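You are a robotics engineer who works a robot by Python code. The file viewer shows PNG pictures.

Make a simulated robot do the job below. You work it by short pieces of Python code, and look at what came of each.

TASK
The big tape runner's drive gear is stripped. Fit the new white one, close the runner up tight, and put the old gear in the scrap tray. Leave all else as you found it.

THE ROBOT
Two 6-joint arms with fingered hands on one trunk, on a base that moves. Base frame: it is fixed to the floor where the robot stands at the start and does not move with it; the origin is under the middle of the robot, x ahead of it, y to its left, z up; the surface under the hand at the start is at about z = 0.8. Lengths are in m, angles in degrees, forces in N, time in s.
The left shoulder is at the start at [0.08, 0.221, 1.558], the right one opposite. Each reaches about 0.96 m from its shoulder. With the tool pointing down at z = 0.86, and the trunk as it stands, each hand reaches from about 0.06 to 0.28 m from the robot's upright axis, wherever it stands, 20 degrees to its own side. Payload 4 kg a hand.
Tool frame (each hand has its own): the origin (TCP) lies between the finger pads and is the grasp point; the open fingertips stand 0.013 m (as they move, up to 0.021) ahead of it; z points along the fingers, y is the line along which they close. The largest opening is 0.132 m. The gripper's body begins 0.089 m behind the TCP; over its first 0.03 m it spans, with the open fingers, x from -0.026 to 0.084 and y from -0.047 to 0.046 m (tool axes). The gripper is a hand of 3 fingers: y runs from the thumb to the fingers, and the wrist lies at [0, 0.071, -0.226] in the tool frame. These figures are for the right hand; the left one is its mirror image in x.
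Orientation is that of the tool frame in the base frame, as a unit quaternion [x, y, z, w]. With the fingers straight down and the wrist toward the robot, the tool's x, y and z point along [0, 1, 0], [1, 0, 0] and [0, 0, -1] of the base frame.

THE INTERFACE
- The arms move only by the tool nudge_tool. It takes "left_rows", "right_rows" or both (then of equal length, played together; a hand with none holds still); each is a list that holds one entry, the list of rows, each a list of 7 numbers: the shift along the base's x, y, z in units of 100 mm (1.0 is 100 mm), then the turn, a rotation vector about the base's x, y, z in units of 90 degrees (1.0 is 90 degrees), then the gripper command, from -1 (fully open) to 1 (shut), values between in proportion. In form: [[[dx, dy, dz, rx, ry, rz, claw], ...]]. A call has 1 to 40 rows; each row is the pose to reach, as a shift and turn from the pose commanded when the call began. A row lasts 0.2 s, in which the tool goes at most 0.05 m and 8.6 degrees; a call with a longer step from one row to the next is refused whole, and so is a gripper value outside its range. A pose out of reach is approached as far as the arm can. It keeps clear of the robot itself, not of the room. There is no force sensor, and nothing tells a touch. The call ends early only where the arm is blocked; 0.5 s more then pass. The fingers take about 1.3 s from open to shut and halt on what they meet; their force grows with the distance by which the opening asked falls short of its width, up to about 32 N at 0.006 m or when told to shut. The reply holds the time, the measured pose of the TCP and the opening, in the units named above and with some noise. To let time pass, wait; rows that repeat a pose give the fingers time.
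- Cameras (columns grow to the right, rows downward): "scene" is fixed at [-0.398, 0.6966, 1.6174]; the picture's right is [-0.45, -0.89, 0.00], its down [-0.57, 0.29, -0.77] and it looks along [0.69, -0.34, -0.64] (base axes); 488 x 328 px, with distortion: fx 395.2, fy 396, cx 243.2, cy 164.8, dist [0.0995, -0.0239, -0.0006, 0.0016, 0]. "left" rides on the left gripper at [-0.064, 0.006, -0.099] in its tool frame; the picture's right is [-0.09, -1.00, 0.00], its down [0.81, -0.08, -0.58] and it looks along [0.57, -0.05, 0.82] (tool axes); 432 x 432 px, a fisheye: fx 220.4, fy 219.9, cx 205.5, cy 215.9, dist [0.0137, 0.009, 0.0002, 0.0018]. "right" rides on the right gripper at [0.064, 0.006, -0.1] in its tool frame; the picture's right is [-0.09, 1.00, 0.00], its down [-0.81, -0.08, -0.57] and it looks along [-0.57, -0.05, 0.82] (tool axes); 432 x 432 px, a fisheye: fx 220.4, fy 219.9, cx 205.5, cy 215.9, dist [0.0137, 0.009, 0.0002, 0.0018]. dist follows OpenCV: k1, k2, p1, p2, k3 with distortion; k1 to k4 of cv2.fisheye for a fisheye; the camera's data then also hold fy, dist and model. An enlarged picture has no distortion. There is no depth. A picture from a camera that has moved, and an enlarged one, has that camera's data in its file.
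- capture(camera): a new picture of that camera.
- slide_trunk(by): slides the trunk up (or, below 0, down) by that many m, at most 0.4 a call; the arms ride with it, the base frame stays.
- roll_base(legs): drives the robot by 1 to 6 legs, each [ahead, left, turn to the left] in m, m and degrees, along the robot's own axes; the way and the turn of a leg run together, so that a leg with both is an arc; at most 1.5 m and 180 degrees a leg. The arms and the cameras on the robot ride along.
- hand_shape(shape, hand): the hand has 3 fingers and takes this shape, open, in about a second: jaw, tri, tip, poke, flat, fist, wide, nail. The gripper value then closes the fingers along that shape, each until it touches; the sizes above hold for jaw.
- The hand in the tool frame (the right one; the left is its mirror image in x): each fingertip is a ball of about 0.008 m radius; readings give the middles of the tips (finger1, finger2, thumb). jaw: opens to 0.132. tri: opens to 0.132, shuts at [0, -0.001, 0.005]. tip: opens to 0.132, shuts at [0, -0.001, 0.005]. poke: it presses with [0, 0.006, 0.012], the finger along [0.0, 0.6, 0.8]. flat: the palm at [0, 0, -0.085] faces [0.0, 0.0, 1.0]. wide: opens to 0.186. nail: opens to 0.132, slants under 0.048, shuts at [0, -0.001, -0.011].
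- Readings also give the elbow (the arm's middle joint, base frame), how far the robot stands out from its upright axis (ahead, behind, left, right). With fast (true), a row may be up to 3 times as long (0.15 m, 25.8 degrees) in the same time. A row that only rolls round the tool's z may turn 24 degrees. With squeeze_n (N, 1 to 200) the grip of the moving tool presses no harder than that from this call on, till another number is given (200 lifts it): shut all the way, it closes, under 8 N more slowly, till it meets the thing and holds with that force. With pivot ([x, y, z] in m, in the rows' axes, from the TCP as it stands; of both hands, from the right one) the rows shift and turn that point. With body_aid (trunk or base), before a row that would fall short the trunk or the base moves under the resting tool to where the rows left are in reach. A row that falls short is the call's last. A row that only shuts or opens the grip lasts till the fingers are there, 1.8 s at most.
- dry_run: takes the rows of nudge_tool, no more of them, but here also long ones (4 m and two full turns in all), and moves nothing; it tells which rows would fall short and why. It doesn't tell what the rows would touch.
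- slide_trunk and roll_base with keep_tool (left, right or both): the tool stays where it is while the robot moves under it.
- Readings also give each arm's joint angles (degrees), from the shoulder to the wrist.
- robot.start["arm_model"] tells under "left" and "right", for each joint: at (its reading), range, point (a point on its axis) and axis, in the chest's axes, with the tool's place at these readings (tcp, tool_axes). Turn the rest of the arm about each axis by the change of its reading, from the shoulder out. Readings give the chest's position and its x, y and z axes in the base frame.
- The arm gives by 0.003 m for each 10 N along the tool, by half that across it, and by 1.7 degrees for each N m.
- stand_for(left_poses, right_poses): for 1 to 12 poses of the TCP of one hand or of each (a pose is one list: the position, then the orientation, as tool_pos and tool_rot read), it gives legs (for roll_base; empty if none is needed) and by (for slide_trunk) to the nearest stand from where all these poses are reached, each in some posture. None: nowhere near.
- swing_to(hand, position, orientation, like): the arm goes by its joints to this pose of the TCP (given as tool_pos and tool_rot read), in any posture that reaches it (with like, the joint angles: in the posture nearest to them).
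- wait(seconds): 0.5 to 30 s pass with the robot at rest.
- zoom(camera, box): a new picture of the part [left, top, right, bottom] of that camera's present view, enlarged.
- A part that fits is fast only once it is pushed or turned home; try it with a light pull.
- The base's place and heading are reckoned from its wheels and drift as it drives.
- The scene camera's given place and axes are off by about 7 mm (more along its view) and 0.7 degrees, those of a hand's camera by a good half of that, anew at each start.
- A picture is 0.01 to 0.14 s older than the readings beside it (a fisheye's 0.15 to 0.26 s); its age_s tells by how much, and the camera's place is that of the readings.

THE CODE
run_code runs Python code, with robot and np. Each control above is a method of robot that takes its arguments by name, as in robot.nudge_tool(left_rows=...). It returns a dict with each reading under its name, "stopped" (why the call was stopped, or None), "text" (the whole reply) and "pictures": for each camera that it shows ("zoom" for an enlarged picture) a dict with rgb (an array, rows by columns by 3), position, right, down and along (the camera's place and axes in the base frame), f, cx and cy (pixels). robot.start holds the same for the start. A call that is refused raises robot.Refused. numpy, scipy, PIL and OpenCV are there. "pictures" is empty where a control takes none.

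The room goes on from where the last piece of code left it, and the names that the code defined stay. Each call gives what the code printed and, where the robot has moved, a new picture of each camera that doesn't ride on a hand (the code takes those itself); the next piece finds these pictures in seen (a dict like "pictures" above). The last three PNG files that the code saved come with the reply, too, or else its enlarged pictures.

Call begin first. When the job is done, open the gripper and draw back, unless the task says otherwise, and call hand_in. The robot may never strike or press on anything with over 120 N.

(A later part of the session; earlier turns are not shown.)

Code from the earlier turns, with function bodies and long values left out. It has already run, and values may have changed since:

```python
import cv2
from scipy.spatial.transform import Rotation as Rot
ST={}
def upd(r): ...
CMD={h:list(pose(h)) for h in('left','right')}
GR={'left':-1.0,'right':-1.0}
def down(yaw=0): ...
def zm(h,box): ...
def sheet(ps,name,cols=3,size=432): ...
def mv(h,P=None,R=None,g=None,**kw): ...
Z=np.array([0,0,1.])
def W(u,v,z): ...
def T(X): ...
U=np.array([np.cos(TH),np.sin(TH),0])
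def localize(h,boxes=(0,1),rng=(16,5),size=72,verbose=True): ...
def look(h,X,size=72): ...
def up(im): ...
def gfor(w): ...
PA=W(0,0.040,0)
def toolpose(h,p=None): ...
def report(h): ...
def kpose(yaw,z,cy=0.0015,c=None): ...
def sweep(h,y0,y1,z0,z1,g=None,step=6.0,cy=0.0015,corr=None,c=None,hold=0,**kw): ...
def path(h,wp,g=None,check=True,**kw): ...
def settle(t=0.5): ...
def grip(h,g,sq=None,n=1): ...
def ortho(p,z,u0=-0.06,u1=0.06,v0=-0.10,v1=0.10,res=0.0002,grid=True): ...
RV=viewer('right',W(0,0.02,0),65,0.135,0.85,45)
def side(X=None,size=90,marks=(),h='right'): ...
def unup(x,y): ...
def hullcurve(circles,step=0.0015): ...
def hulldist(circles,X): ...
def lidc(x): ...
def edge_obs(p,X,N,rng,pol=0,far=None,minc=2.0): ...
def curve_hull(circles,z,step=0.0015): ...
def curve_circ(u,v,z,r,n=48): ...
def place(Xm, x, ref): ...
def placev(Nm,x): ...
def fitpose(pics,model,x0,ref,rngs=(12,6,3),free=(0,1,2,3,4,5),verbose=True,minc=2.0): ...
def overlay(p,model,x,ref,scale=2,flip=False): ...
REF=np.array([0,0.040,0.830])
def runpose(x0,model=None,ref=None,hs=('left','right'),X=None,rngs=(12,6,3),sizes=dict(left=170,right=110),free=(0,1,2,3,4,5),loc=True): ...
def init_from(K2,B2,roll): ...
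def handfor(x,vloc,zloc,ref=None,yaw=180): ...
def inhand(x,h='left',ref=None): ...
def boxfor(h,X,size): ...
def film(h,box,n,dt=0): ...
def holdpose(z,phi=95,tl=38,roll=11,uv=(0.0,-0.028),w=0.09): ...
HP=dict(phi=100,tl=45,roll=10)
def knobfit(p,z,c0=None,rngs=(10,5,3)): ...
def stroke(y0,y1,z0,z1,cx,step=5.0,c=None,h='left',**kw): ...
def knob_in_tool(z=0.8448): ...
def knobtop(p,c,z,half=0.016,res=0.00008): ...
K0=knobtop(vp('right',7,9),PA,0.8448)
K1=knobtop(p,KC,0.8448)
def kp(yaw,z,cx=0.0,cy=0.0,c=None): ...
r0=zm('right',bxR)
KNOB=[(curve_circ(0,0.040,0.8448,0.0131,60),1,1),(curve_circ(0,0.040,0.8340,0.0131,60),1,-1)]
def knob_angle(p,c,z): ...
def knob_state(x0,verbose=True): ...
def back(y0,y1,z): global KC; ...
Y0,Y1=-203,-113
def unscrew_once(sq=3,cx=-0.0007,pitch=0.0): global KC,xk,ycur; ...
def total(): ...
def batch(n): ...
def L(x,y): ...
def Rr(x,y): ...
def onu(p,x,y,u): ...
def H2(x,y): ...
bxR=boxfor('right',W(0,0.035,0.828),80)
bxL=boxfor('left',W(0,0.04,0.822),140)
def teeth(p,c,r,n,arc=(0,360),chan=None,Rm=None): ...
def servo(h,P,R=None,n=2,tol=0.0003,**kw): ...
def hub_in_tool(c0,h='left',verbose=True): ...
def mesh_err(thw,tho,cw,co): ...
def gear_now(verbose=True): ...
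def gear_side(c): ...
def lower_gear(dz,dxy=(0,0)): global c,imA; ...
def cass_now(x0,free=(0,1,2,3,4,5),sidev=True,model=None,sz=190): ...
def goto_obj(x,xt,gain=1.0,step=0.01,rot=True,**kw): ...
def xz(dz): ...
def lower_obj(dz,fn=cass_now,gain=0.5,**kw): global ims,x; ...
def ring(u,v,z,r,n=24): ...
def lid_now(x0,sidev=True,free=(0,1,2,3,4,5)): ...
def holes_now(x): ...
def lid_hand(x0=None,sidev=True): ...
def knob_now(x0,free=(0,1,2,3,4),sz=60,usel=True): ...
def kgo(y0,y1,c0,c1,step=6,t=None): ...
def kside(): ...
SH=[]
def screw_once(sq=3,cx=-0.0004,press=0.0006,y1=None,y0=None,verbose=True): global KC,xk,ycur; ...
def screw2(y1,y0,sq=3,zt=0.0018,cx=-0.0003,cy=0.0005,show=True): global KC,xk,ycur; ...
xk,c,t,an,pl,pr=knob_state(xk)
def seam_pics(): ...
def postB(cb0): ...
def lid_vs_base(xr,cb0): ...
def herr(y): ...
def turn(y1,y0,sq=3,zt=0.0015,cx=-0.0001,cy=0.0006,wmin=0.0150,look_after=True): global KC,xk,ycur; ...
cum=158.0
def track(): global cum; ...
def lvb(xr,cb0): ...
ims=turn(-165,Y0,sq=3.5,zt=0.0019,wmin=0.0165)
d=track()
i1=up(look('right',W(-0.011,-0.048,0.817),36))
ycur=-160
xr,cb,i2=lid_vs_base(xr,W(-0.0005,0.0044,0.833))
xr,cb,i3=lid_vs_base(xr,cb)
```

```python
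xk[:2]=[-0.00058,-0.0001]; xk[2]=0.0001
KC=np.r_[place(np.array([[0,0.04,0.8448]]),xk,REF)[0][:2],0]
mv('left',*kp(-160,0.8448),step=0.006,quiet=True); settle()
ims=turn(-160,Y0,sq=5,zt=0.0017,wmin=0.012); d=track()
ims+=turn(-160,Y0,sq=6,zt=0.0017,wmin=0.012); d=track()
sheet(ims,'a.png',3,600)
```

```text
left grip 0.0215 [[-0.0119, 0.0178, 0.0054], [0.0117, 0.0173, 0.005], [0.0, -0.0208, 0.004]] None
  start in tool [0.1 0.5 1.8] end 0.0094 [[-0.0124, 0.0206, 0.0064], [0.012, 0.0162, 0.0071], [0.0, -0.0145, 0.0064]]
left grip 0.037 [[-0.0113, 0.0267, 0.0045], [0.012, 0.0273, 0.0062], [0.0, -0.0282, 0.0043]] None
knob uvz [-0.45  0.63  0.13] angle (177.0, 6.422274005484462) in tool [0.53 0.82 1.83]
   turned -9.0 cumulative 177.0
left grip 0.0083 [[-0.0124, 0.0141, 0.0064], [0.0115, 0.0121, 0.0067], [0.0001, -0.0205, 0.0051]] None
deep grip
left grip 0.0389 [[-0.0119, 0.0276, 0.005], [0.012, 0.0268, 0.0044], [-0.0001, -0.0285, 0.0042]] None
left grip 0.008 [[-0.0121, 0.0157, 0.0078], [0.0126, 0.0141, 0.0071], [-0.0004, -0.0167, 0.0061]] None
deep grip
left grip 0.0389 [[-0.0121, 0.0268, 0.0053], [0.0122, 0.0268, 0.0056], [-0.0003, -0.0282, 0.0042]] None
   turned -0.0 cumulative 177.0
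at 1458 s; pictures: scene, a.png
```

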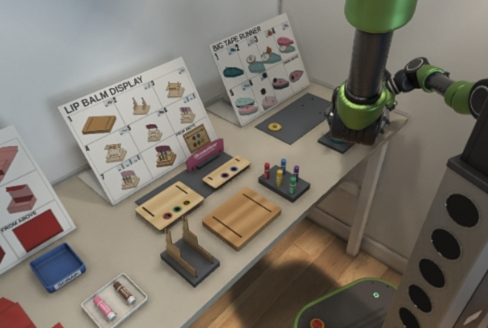

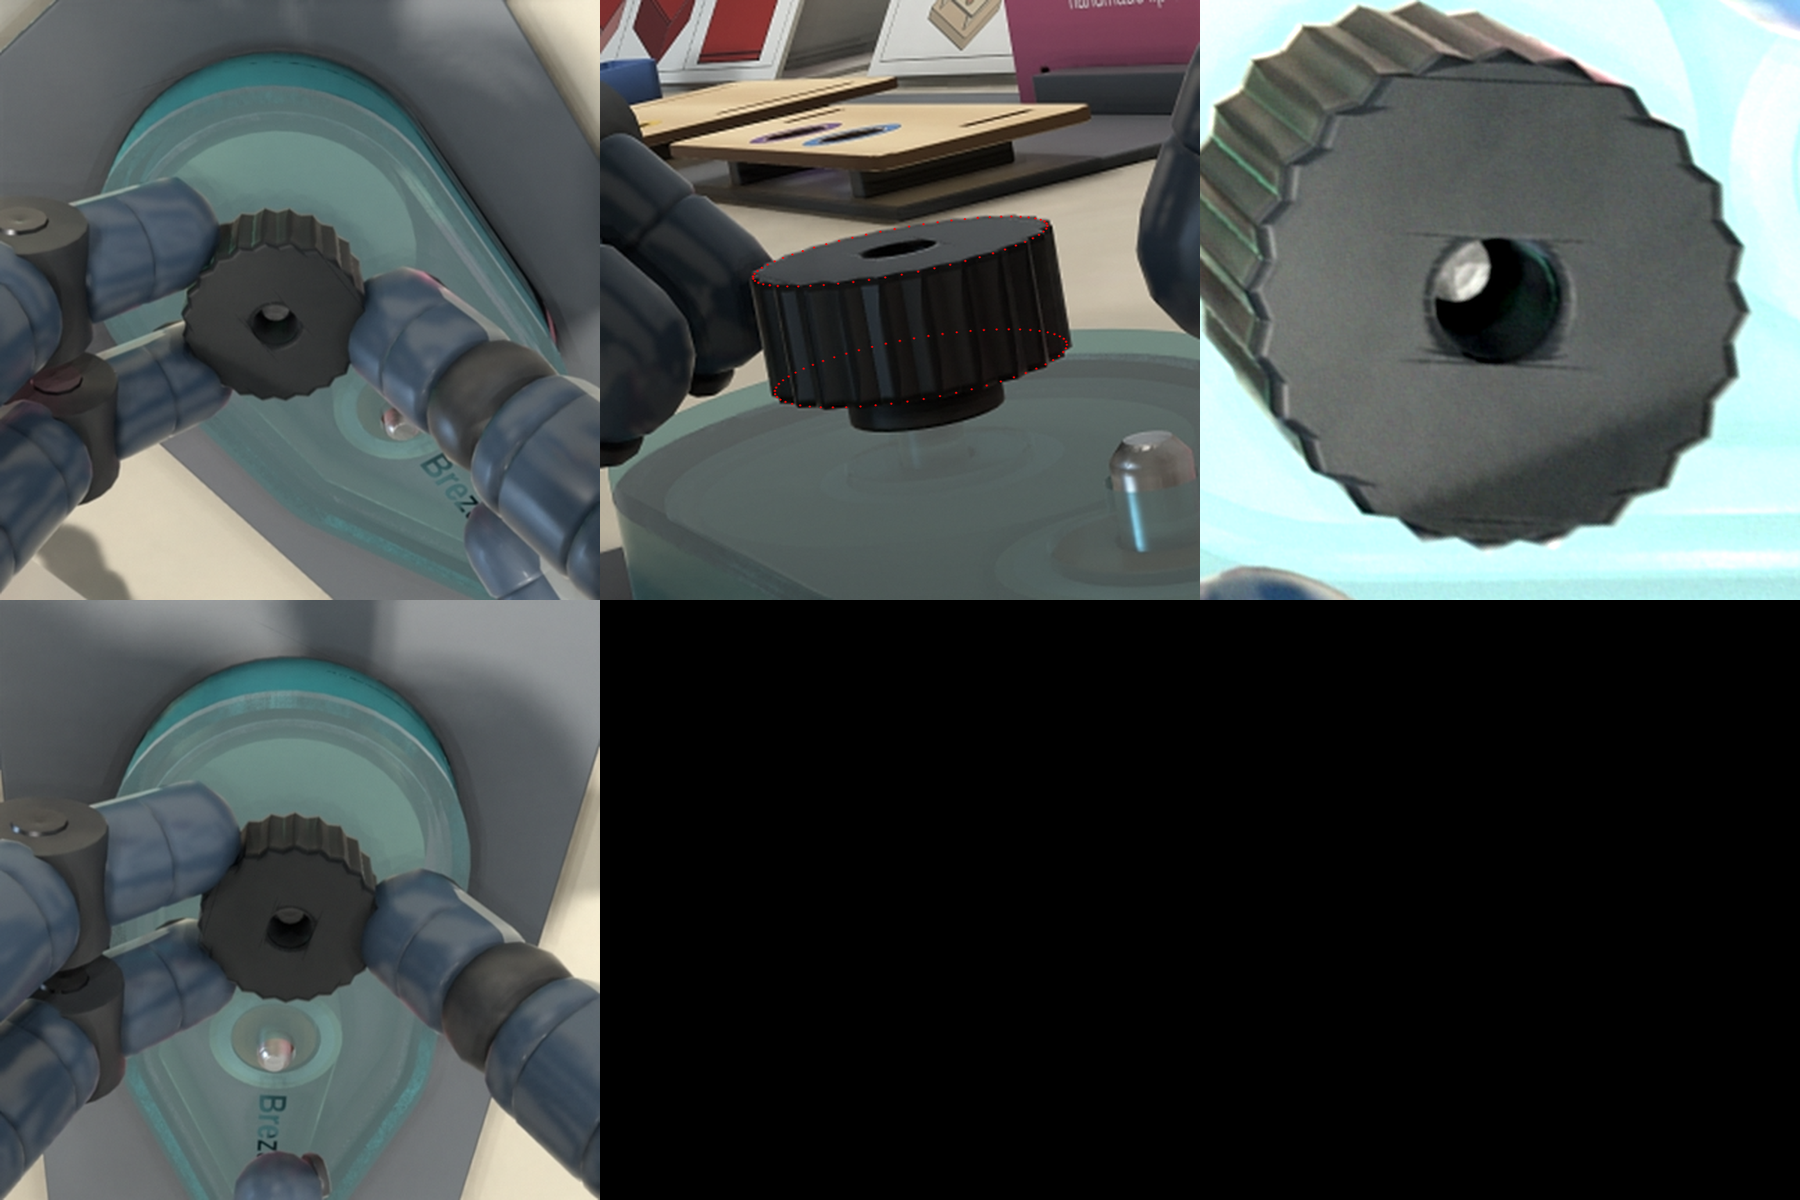

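```python
ims=turn(-160,Y0,sq=6,zt=0.0016,wmin=0); d=track()
ims+=turn(-160,Y0,sq=6,zt=0.0014,wmin=0); d=track()
sheet(ims,'a.png',3,600)
```

```text
left grip 0.0055 [[-0.0119, 0.0126, 0.006], [0.0116, 0.0123, 0.0066], [0.0002, -0.0191, 0.0053]] None
  start in tool [-0.   0.5  1.4] end 0.0079 [[-0.0123, 0.0108, 0.0054], [0.0116, 0.0124, 0.0071], [0.0004, -0.0173, 0.0038]]
left grip 0.0376 [[-0.0129, 0.0262, 0.0045], [0.0119, 0.0279, 0.0058], [0.0003, -0.0285, 0.0039]] None
knob uvz [-0.63  0.53  0.16] angle (129.0, 11.866402969862222) in tool [0.13 1.   1.6 ]
   turned -48.0 cumulative 129.0
left grip 0.013 [[-0.012, 0.015, 0.0065], [0.0117, 0.015, 0.0064], [-0.0002, -0.0195, 0.0049]] None
  start in tool [-0.   0.2  1.5] end 0.0084 [[-0.0123, 0.016, 0.0073], [0.0111, 0.0029, 0.0035], [-0.0001, -0.0156, 0.0037]]
left grip 0.0389 [[-0.0116, 0.0265, 0.0047], [0.0124, 0.0268, 0.0049], [-0.0005, -0.0275, 0.0041]] None
knob uvz [0.62 0.64 0.19] angle (140.0, 10.197767071037715) in tool [-0.4  -0.15  1.41]
   turned 11.0 cumulative 140.0
at 1480 s; pictures: scene, a.png
```

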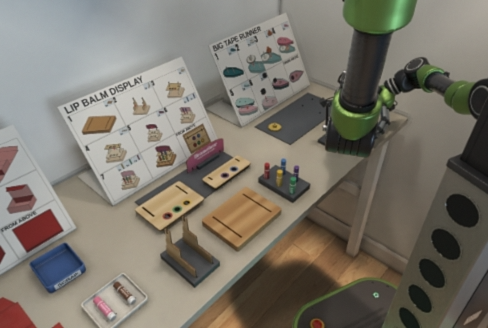

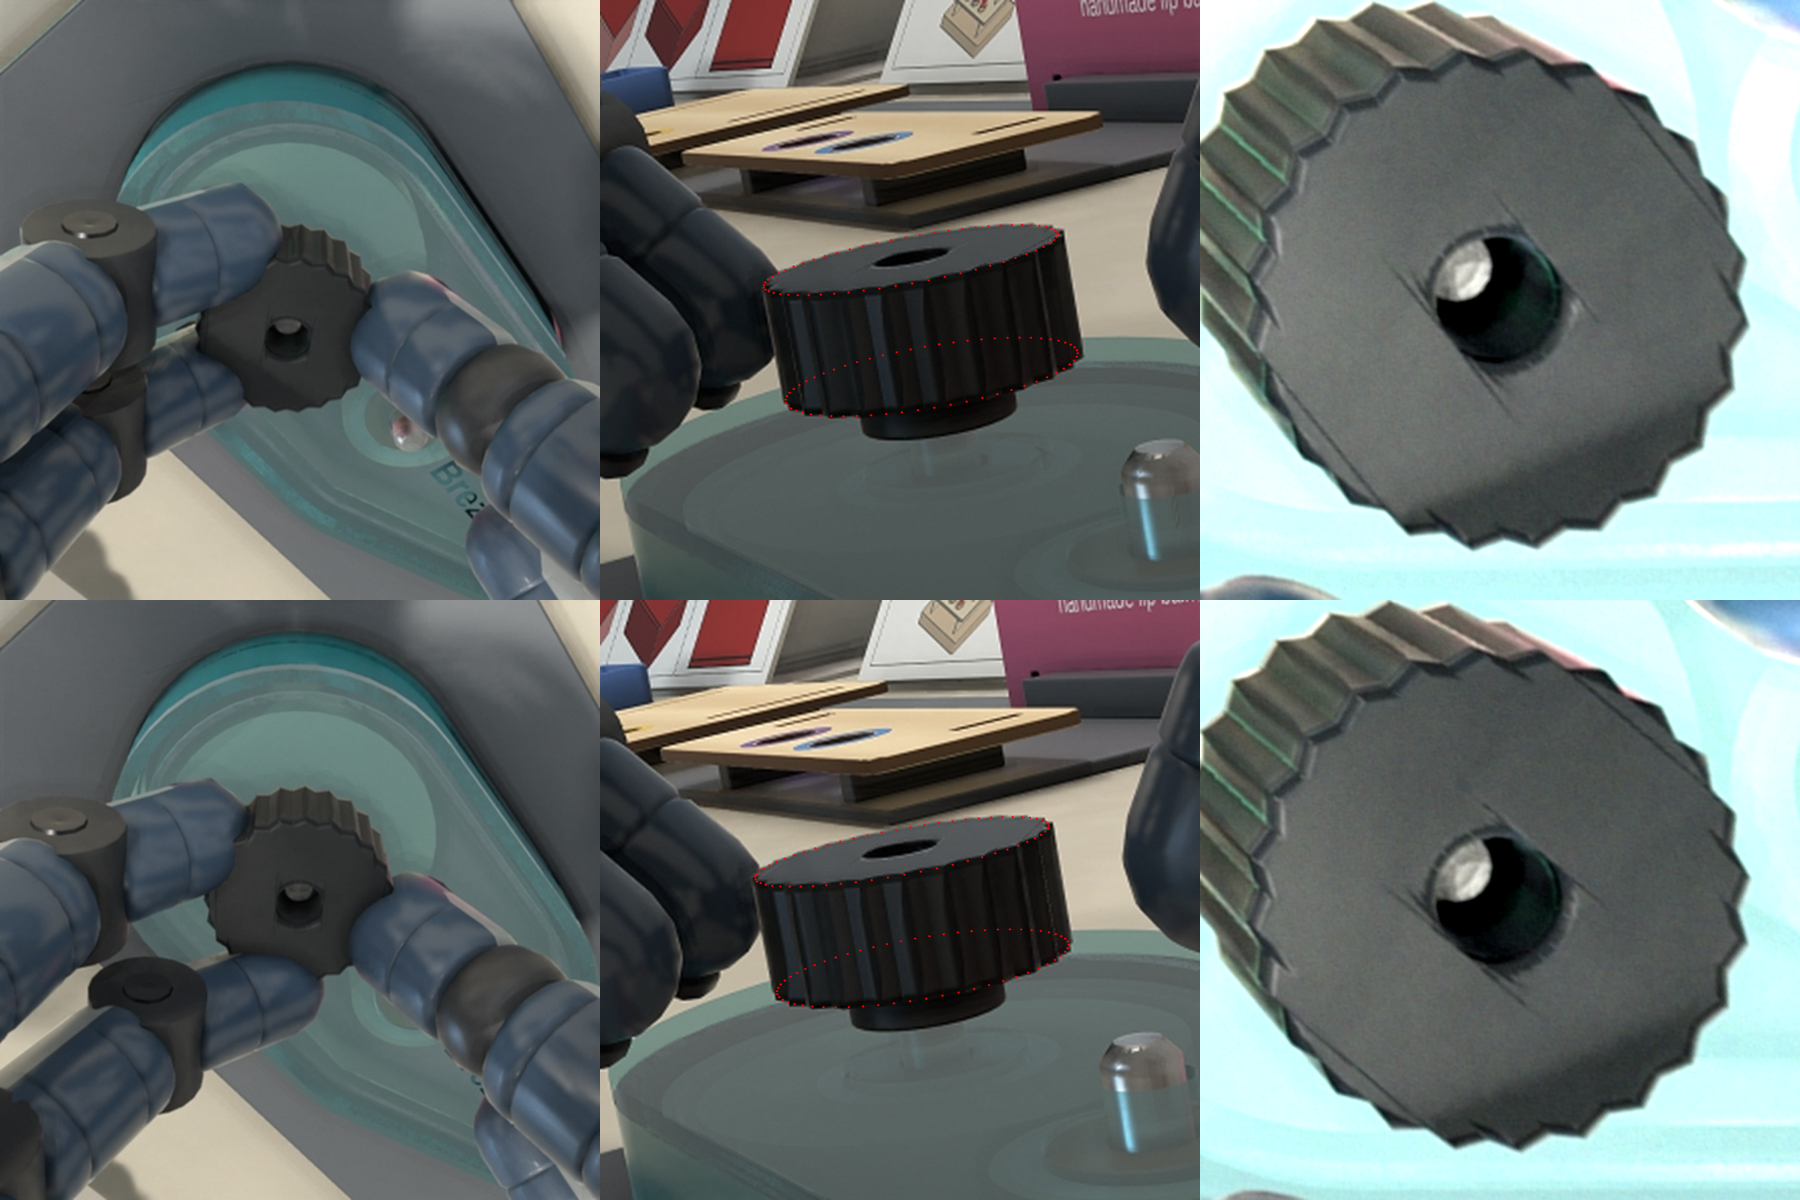

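```python
ims=turn(-163,Y0,sq=6,zt=0.0014,cx=0.0008,wmin=0); d=track()
ims+=turn(-163,Y0,sq=6,zt=0.0014,cx=0.0008,wmin=0); d=track()
sheet(ims,'a.png',3,600)
```

```text
left grip 0.021 [[-0.0121, 0.0156, 0.0057], [0.0118, 0.0192, 0.0048], [0.0001, -0.0208, 0.0038]] None
  start in tool [1.2 0.3 1.8] end 0.0163 [[-0.0118, 0.012, 0.0058], [0.0119, 0.0165, 0.0052], [0.0001, -0.017, 0.0043]]
left grip 0.0371 [[-0.0111, 0.0259, 0.0054], [0.0123, 0.027, 0.0052], [-0.0002, -0.0282, 0.0041]] None
knob uvz [-0.82  0.71 -0.03] angle (127.0, 6.613949185019626) in tool [2.39 0.85 1.76]
   turned -13.0 cumulative 127.0
left grip 0.0094 [[-0.0117, 0.0139, 0.0056], [0.012, 0.0158, 0.0065], [0.0002, -0.019, 0.0055]] None
  start in tool [0.5 0.7 1.1] end 0.011 [[-0.0117, 0.0139, 0.0056], [0.012, 0.0094, 0.0045], [-0.0004, -0.0169, 0.004]]
left grip 0.0387 [[-0.0123, 0.0272, 0.0047], [0.0125, 0.028, 0.0048], [-0.0006, -0.0283, 0.0044]] None
knob uvz [-0.11  0.91  0.13] angle (120.0, 10.055548048455625) in tool [ 0.05 -0.16  0.45]
   turned -7.0 cumulative 120.0
at 1509 s; pictures: scene, a.png
```

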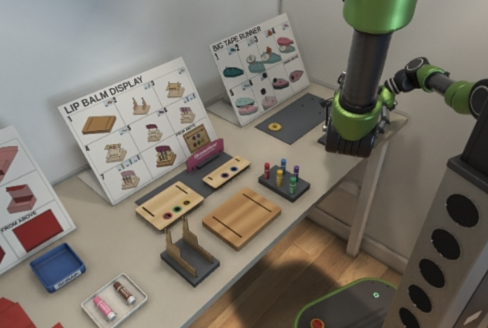

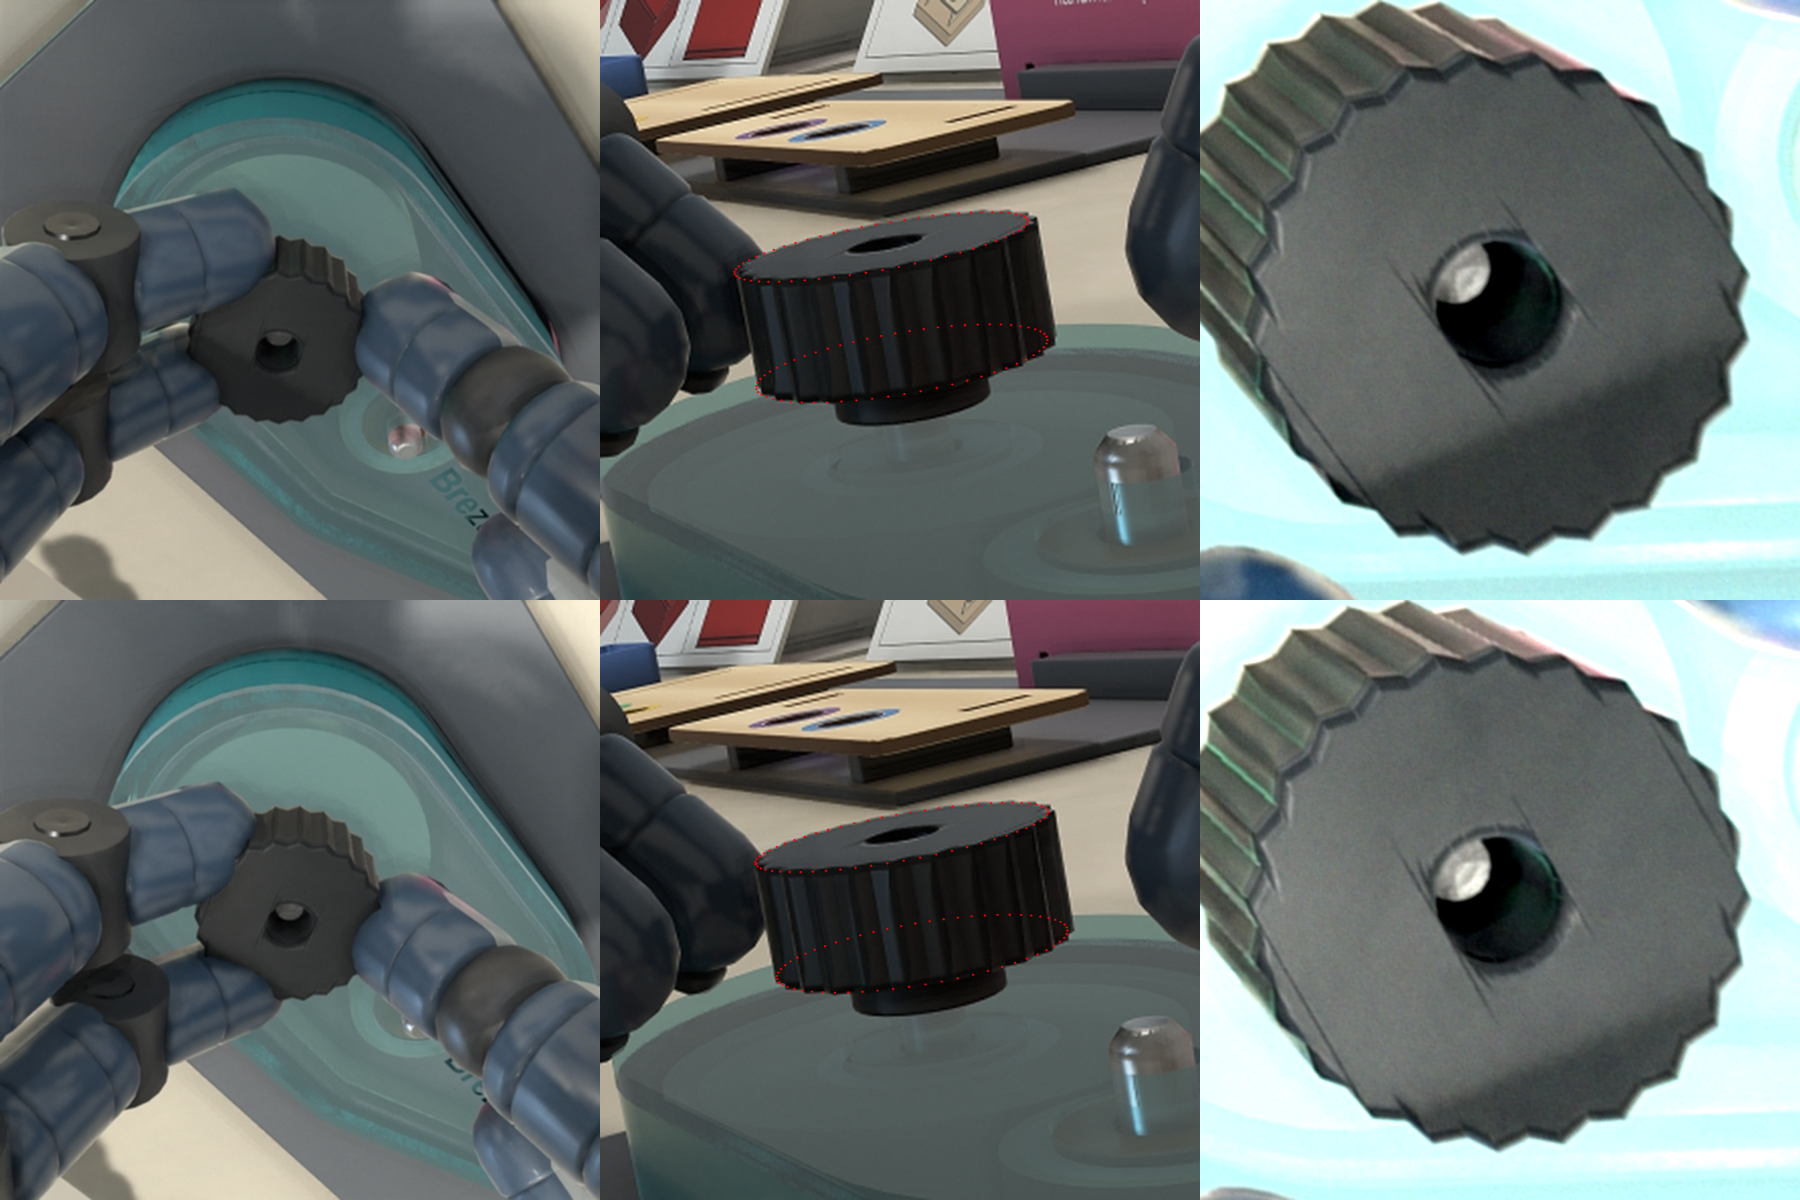

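```python
import linecache
cands=[]
for k,v in list(globals().items()):
    if isinstance(v,dict) and 'rgb' in v and 'position' in v: cands.append((k,np.round(T(np.array(v['position'])),3),round(float(v['f']))))
    elif isinstance(v,list) and len(v) and isinstance(v[0],dict) and 'rgb' in v[0]: cands.append((k,len(v),[ (tuple(np.round(T(np.array(q['position'])),3)),round(float(q['f']))) for q in v[:2] if isinstance(q,dict)]))
for c_ in cands: print(c_)
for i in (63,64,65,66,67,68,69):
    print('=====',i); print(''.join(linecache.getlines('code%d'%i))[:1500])
```

```text
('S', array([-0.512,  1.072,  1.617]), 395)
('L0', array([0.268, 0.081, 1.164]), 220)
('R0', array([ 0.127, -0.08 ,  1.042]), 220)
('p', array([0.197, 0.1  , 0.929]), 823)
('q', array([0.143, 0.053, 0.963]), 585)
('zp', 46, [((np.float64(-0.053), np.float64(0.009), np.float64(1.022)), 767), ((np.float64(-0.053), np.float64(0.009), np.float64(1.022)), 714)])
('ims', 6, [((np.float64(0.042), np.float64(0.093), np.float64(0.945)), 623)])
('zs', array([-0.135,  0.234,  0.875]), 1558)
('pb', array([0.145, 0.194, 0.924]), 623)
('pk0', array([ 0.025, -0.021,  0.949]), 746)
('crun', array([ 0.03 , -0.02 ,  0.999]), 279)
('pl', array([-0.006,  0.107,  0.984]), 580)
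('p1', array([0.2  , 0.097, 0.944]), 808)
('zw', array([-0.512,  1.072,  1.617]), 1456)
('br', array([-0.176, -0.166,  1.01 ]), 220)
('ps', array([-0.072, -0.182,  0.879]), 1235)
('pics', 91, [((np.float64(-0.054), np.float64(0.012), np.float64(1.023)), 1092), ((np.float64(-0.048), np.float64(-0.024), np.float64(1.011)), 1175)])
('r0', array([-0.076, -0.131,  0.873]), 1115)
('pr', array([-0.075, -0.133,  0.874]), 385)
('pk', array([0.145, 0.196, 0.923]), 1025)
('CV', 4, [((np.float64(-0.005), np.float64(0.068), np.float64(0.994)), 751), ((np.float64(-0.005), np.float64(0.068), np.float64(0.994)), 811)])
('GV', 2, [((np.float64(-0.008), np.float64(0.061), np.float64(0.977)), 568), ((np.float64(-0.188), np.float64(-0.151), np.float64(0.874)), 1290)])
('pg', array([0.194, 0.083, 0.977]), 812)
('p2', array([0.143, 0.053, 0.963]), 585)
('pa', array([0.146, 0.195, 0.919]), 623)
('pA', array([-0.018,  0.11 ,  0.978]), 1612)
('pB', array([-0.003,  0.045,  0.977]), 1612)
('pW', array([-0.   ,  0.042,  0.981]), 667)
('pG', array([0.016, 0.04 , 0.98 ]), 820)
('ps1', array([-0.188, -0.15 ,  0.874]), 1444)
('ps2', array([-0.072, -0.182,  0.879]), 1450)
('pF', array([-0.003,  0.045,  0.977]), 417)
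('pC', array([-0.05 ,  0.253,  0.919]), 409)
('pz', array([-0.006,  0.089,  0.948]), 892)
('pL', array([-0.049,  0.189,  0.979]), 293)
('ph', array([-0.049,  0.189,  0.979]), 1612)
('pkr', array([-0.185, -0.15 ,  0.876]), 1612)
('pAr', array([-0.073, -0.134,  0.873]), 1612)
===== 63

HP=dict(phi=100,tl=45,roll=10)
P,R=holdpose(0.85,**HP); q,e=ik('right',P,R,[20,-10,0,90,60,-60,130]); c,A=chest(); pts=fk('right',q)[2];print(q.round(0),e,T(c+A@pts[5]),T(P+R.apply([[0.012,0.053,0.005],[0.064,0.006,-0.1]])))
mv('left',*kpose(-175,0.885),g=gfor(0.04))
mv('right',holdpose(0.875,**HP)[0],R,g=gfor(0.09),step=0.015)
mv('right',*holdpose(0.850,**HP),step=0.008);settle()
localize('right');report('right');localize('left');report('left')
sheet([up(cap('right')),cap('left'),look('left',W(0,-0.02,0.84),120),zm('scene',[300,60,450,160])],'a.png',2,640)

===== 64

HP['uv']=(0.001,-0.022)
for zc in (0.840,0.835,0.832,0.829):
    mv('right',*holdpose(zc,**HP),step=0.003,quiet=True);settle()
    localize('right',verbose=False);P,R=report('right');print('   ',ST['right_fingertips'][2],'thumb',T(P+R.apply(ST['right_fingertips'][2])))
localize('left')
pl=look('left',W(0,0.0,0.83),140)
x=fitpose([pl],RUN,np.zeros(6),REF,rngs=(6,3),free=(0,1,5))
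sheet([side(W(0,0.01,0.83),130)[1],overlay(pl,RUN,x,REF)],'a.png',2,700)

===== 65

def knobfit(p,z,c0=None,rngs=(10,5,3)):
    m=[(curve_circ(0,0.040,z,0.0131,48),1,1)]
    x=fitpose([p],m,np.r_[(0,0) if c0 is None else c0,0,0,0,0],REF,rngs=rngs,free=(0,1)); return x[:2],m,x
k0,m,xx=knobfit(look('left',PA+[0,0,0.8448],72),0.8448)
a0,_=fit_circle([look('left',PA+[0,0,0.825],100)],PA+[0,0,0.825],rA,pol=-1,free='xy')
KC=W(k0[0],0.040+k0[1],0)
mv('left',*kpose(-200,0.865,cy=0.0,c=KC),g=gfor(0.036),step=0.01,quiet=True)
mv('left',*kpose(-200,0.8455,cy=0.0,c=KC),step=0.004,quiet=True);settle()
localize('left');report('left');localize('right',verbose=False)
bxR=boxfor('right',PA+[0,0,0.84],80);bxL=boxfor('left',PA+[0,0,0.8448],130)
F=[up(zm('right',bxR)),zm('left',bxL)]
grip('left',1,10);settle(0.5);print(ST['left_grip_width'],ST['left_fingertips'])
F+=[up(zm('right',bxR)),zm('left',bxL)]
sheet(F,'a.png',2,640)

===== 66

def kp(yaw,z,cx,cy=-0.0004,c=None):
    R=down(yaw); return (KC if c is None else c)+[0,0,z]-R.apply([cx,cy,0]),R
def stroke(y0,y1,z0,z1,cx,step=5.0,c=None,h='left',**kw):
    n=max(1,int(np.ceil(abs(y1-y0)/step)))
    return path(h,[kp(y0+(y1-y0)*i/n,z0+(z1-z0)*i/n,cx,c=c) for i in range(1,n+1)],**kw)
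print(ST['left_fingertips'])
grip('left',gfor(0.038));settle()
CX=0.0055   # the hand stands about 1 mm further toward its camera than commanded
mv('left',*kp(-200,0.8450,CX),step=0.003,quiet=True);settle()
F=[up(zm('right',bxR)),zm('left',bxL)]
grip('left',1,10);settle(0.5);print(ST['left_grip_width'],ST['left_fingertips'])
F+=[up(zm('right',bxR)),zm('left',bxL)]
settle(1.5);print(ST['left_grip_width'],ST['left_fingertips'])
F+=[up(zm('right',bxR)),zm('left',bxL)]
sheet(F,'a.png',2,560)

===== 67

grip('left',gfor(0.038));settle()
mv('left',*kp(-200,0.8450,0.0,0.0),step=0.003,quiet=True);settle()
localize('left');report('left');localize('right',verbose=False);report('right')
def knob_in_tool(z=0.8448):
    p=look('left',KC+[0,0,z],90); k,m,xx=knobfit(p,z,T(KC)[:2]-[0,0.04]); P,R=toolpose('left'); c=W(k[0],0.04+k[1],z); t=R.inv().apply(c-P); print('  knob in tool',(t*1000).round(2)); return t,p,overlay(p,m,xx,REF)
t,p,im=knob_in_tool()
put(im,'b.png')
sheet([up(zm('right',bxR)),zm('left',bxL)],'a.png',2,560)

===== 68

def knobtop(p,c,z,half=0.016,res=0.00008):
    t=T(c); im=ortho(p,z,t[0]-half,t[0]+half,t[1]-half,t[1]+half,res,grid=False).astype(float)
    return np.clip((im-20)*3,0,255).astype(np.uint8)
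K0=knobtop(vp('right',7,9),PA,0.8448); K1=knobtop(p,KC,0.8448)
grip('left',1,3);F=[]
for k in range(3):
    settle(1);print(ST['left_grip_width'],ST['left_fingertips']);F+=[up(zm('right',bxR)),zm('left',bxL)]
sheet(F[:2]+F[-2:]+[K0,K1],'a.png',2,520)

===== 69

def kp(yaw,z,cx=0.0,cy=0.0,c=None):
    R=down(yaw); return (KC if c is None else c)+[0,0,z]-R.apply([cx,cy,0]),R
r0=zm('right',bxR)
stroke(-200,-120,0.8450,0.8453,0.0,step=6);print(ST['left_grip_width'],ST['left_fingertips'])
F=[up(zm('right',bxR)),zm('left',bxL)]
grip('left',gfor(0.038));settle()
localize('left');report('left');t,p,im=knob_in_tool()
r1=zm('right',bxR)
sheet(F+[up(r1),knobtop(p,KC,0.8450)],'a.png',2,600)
at 1509 s; pictures: none, as the robot has not moved
```

```python
rn=zm('right',bxR)
print(T(np.array(r0['position'])),T(np.array(rn['position'])),r0['f'],rn['f'])
sheet([up(r0),up(rn)],'a.png',2,900)
try: sheet([K0,K1],'b.png',2,600)
except Exception as e: print(e)
```

```text
[-0.0758 -0.1314  0.873 ] [-0.0742 -0.1308  0.8747] 1115.1 1152.9
at 1509 s; pictures: a.png, b.png
```

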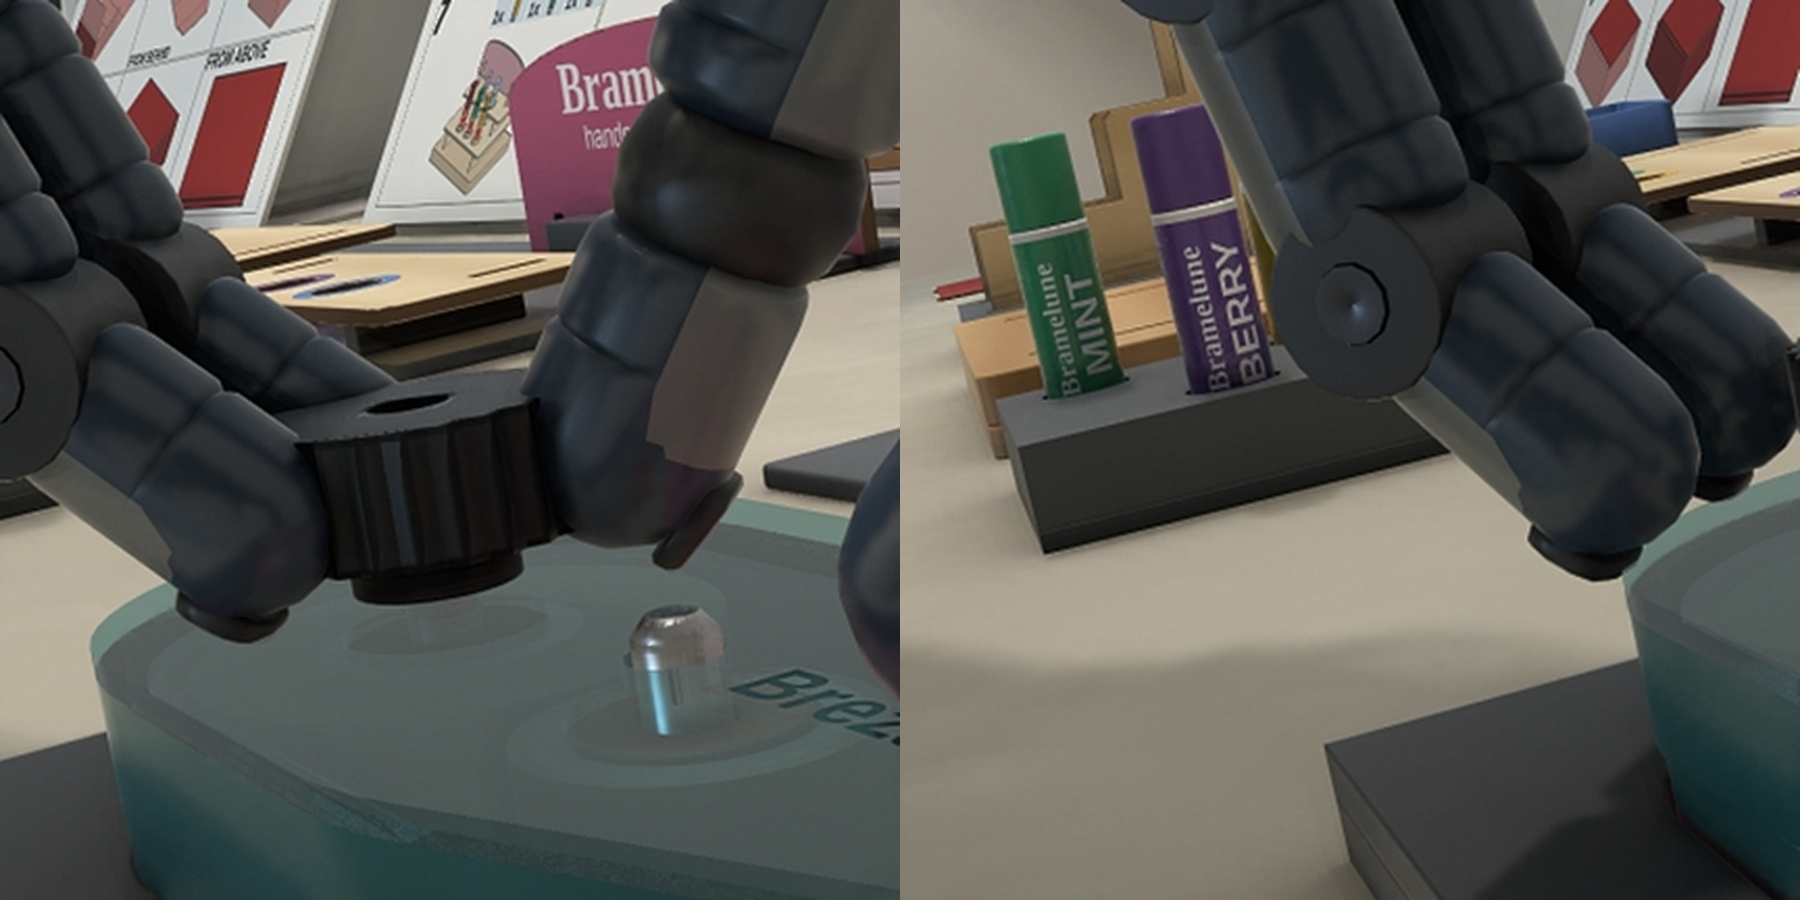

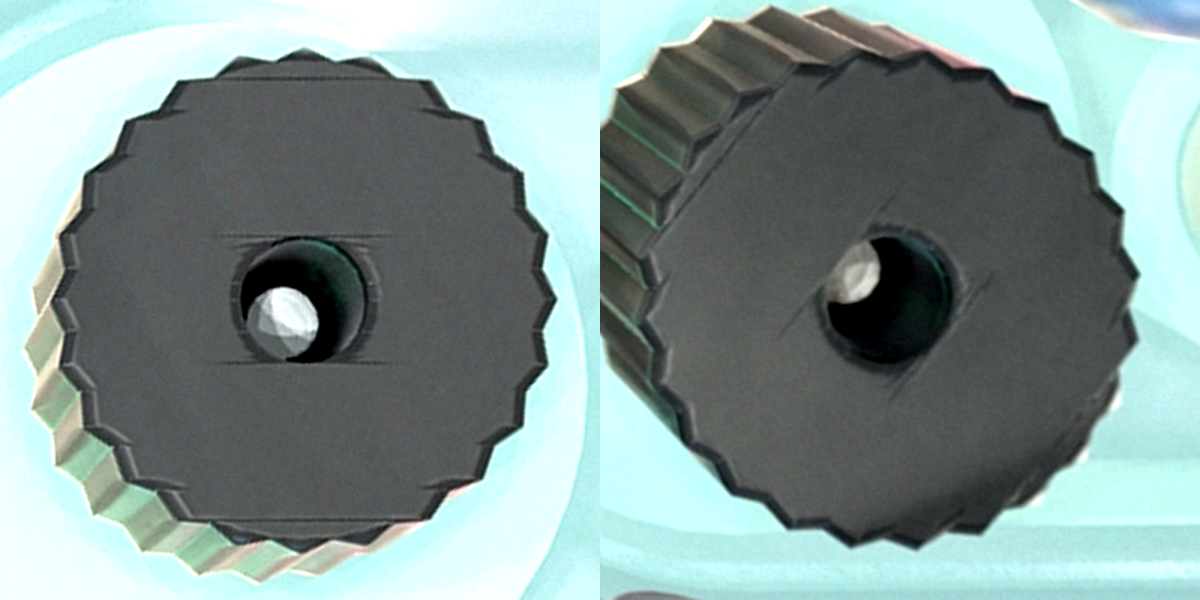

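```python
rn=zm('right',boxfor('right',PA+[0,0,0.84],80))
print(T(np.array(rn['position'])),rn['f'])
a0=cv2.resize(up(r0),None,fx=4,fy=4,interpolation=cv2.INTER_CUBIC); a1=cv2.resize(up(rn),None,fx=4,fy=4,interpolation=cv2.INTER_CUBIC)
g=lambda a:np.clip((a[650:1550,550:1450].astype(float)/255)**0.7*330-40,0,255)
sheet([g(a0),g(a1)],'a.png',2,900)
```

```text
[-0.0742 -0.1308  0.8747] 1116.8
at 1509 s; pictures: a.png
```

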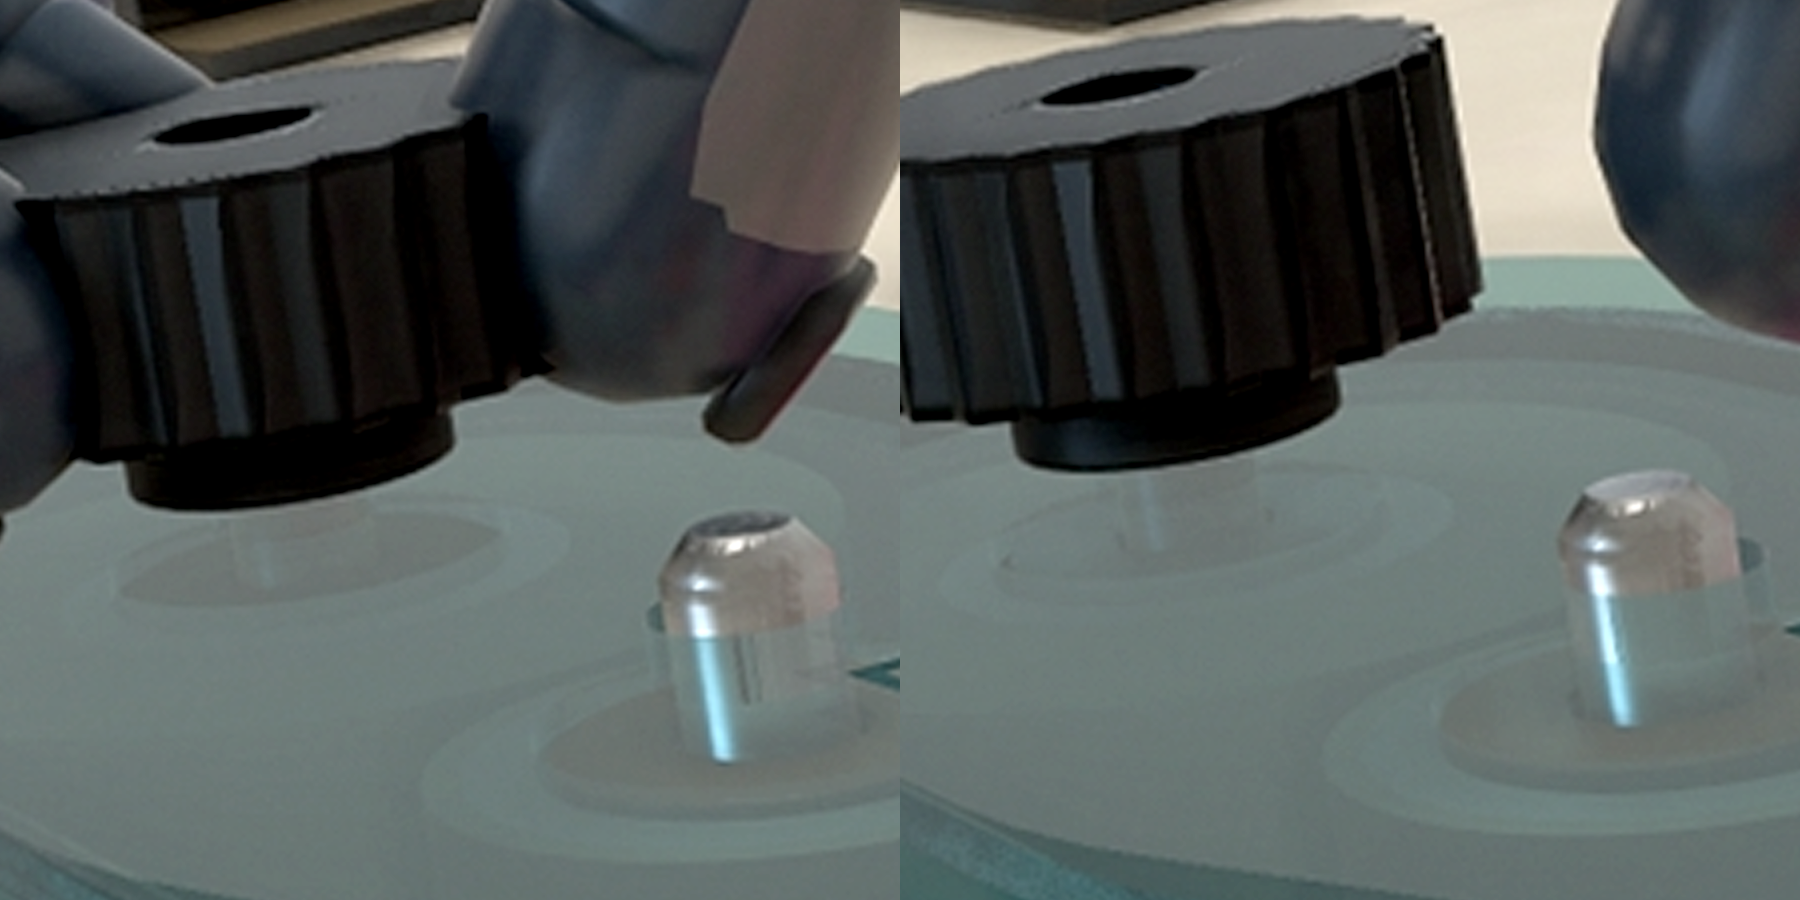

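```python
mv('left',CMD['left'][0]+Z*0.03,step=0.008,quiet=True)
mv('left',W(0.02,0.13,0.89),down(-160),quiet=True)
ims=[]
for sh in ('tri','tip'):
    upd(robot.hand_shape(shape=sh,hand='left')); GR['left']=-1
    print(sh,ST['left_grip_width'],ST['left_fingertips'])
    for w in (0.040,0.020):
        grip('left',gfor(w),3); ims.append(zm('left',bxL))
sheet(ims,'a.png',4,450)
```

```text
tri 0.1314 [[-0.0114, 0.072, 0.0062], [0.013, 0.0723, 0.0068], [-0.0006, -0.0737, 0.0051]]
left grip 0.0387 [[-0.0119, 0.0281, 0.0055], [0.0126, 0.0278, 0.005], [0.0005, -0.0283, 0.0034]] None
left grip 0.019 [[-0.0116, 0.0175, 0.0065], [0.0123, 0.018, 0.0055], [0.0004, -0.0192, 0.0042]] None
tip 0.1308 [[-0.0123, 0.0654, 0.0083], [0.0127, 0.0695, 0.0079], [0.0, -0.0698, 0.0054]]
left grip 0.0407 [[-0.0113, 0.0289, 0.0052], [0.0118, 0.0284, 0.0048], [0.0002, -0.0285, 0.004]] None
left grip 0.0209 [[-0.0119, 0.0179, 0.005], [0.0119, 0.0177, 0.0057], [0.0002, -0.018, 0.0042]] None
at 1522 s; pictures: scene, a.png
```

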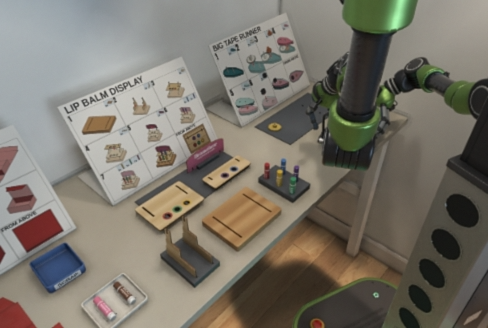

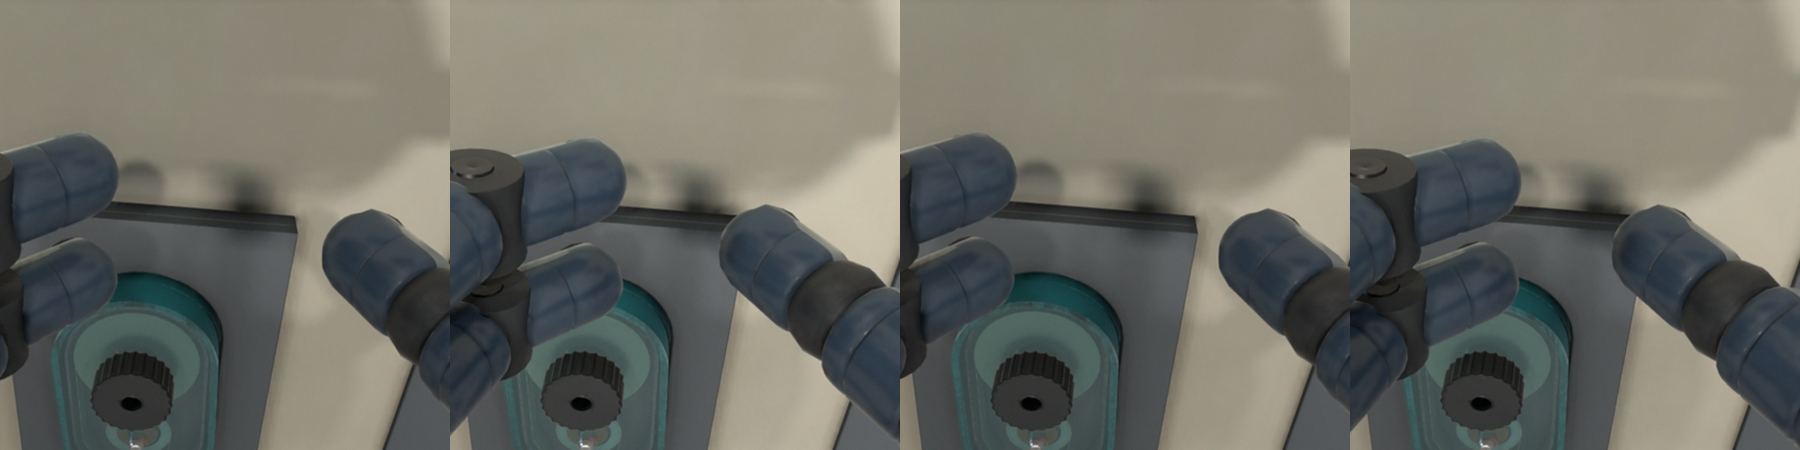

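```python
upd(robot.hand_shape(shape='jaw',hand='left')); GR['left']=-1
grip('left',gfor(0.038),3)
def turn2(y1,y0,sq=9,w=0.009,zt=0.0015,cx=0.0003,cy=0.0003):
    global xk,KC,ycur
    KC=np.r_[place(np.array([[0,0.04,0.8448]]),xk,REF)[0][:2],0]; ztop=0.8448+xk[2]
    z=ztop+zt-0.0022
    if ycur!=y1: back(ycur,y1,z)
    for i in range(4):
        localize('left',verbose=False); P,R=toolpose('left'); t=R.inv().apply(KC+[0,0,ztop]-P); e=t-[cx,cy,zt]
        if np.abs(e).max()<0.00045 or i==3: break
        mv('left',CMD['left'][0]+0.75*R.apply(e),n=1,quiet=True,check=False); settle()
    P0,R0=CMD['left']; err=P-P0
    grip('left',gfor(w),sq); settle(); a=zm('left',bxL); print('  settled',ST['left_grip_width'],ST['left_fingertips'])
    n=int(np.ceil(abs(y1-y0)/5)); wp=[]; e1=np.r_[herr(y0)[:2],err[2]]
    for i in range(1,n+1):
        Rz=Rot.from_euler('z',(y0-y1)*i/n,degrees=True); f=i/n*abs(y1-y0)/90
        wp.append((KC+Rz.apply(P-KC)-(err*(1-f)+e1*f),Rz*R0))
    path('left',wp)
    print('  start in tool',(t*1000).round(1),'end',ST['left_grip_width'],ST['left_fingertips']); e=zm('left',bxL)
    grip('left',gfor(0.038)); ycur=y0; settle()
    xk,c,t,an,pl,pr=knob_state(xk); SH.append((xk.copy(),an))
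    return [a,e,overlay(pr,KNOB,xk,REF,flip=True)]
KC=np.r_[place(np.array([[0,0.04,0.8448]]),xk,REF)[0][:2],0]
mv('left',*kp(-163,0.875),quiet=True); ycur=-163
mv('left',*kp(-163,0.8445),step=0.006,quiet=True); settle()
ims=turn2(-163,Y0); d=track()
sheet(ims,'a.png',3,600)
```

```text
left grip 0.0377 [[-0.0118, 0.0266, 0.006], [0.0125, 0.0277, 0.0045], [-0.0006, -0.0285, 0.0035]] None
left grip 0.018 [[-0.0116, 0.0137, 0.0044], [0.0116, 0.0143, 0.0036], [0.0004, -0.0147, 0.0041]] None
  settled 0.0181 [[-0.0117, 0.0154, 0.0042], [0.0119, 0.0127, 0.0041], [0.0005, -0.0146, 0.0017]]
  start in tool [0.  0.6 1.4] end 0.0172 [[-0.0121, 0.0133, 0.0034], [0.013, 0.0101, 0.0038], [0.0005, -0.0107, 0.0012]]
left grip 0.0384 [[-0.0122, 0.0269, 0.0044], [0.0117, 0.0258, 0.005], [0.0002, -0.0282, 0.0033]] None
knob uvz [-0.21  0.93  0.09] angle (119.0, 8.772586024477963) in tool [ 0.05 -0.02  0.99]
   turned -1.0 cumulative 119.0
at 1542 s; pictures: scene, a.png
```

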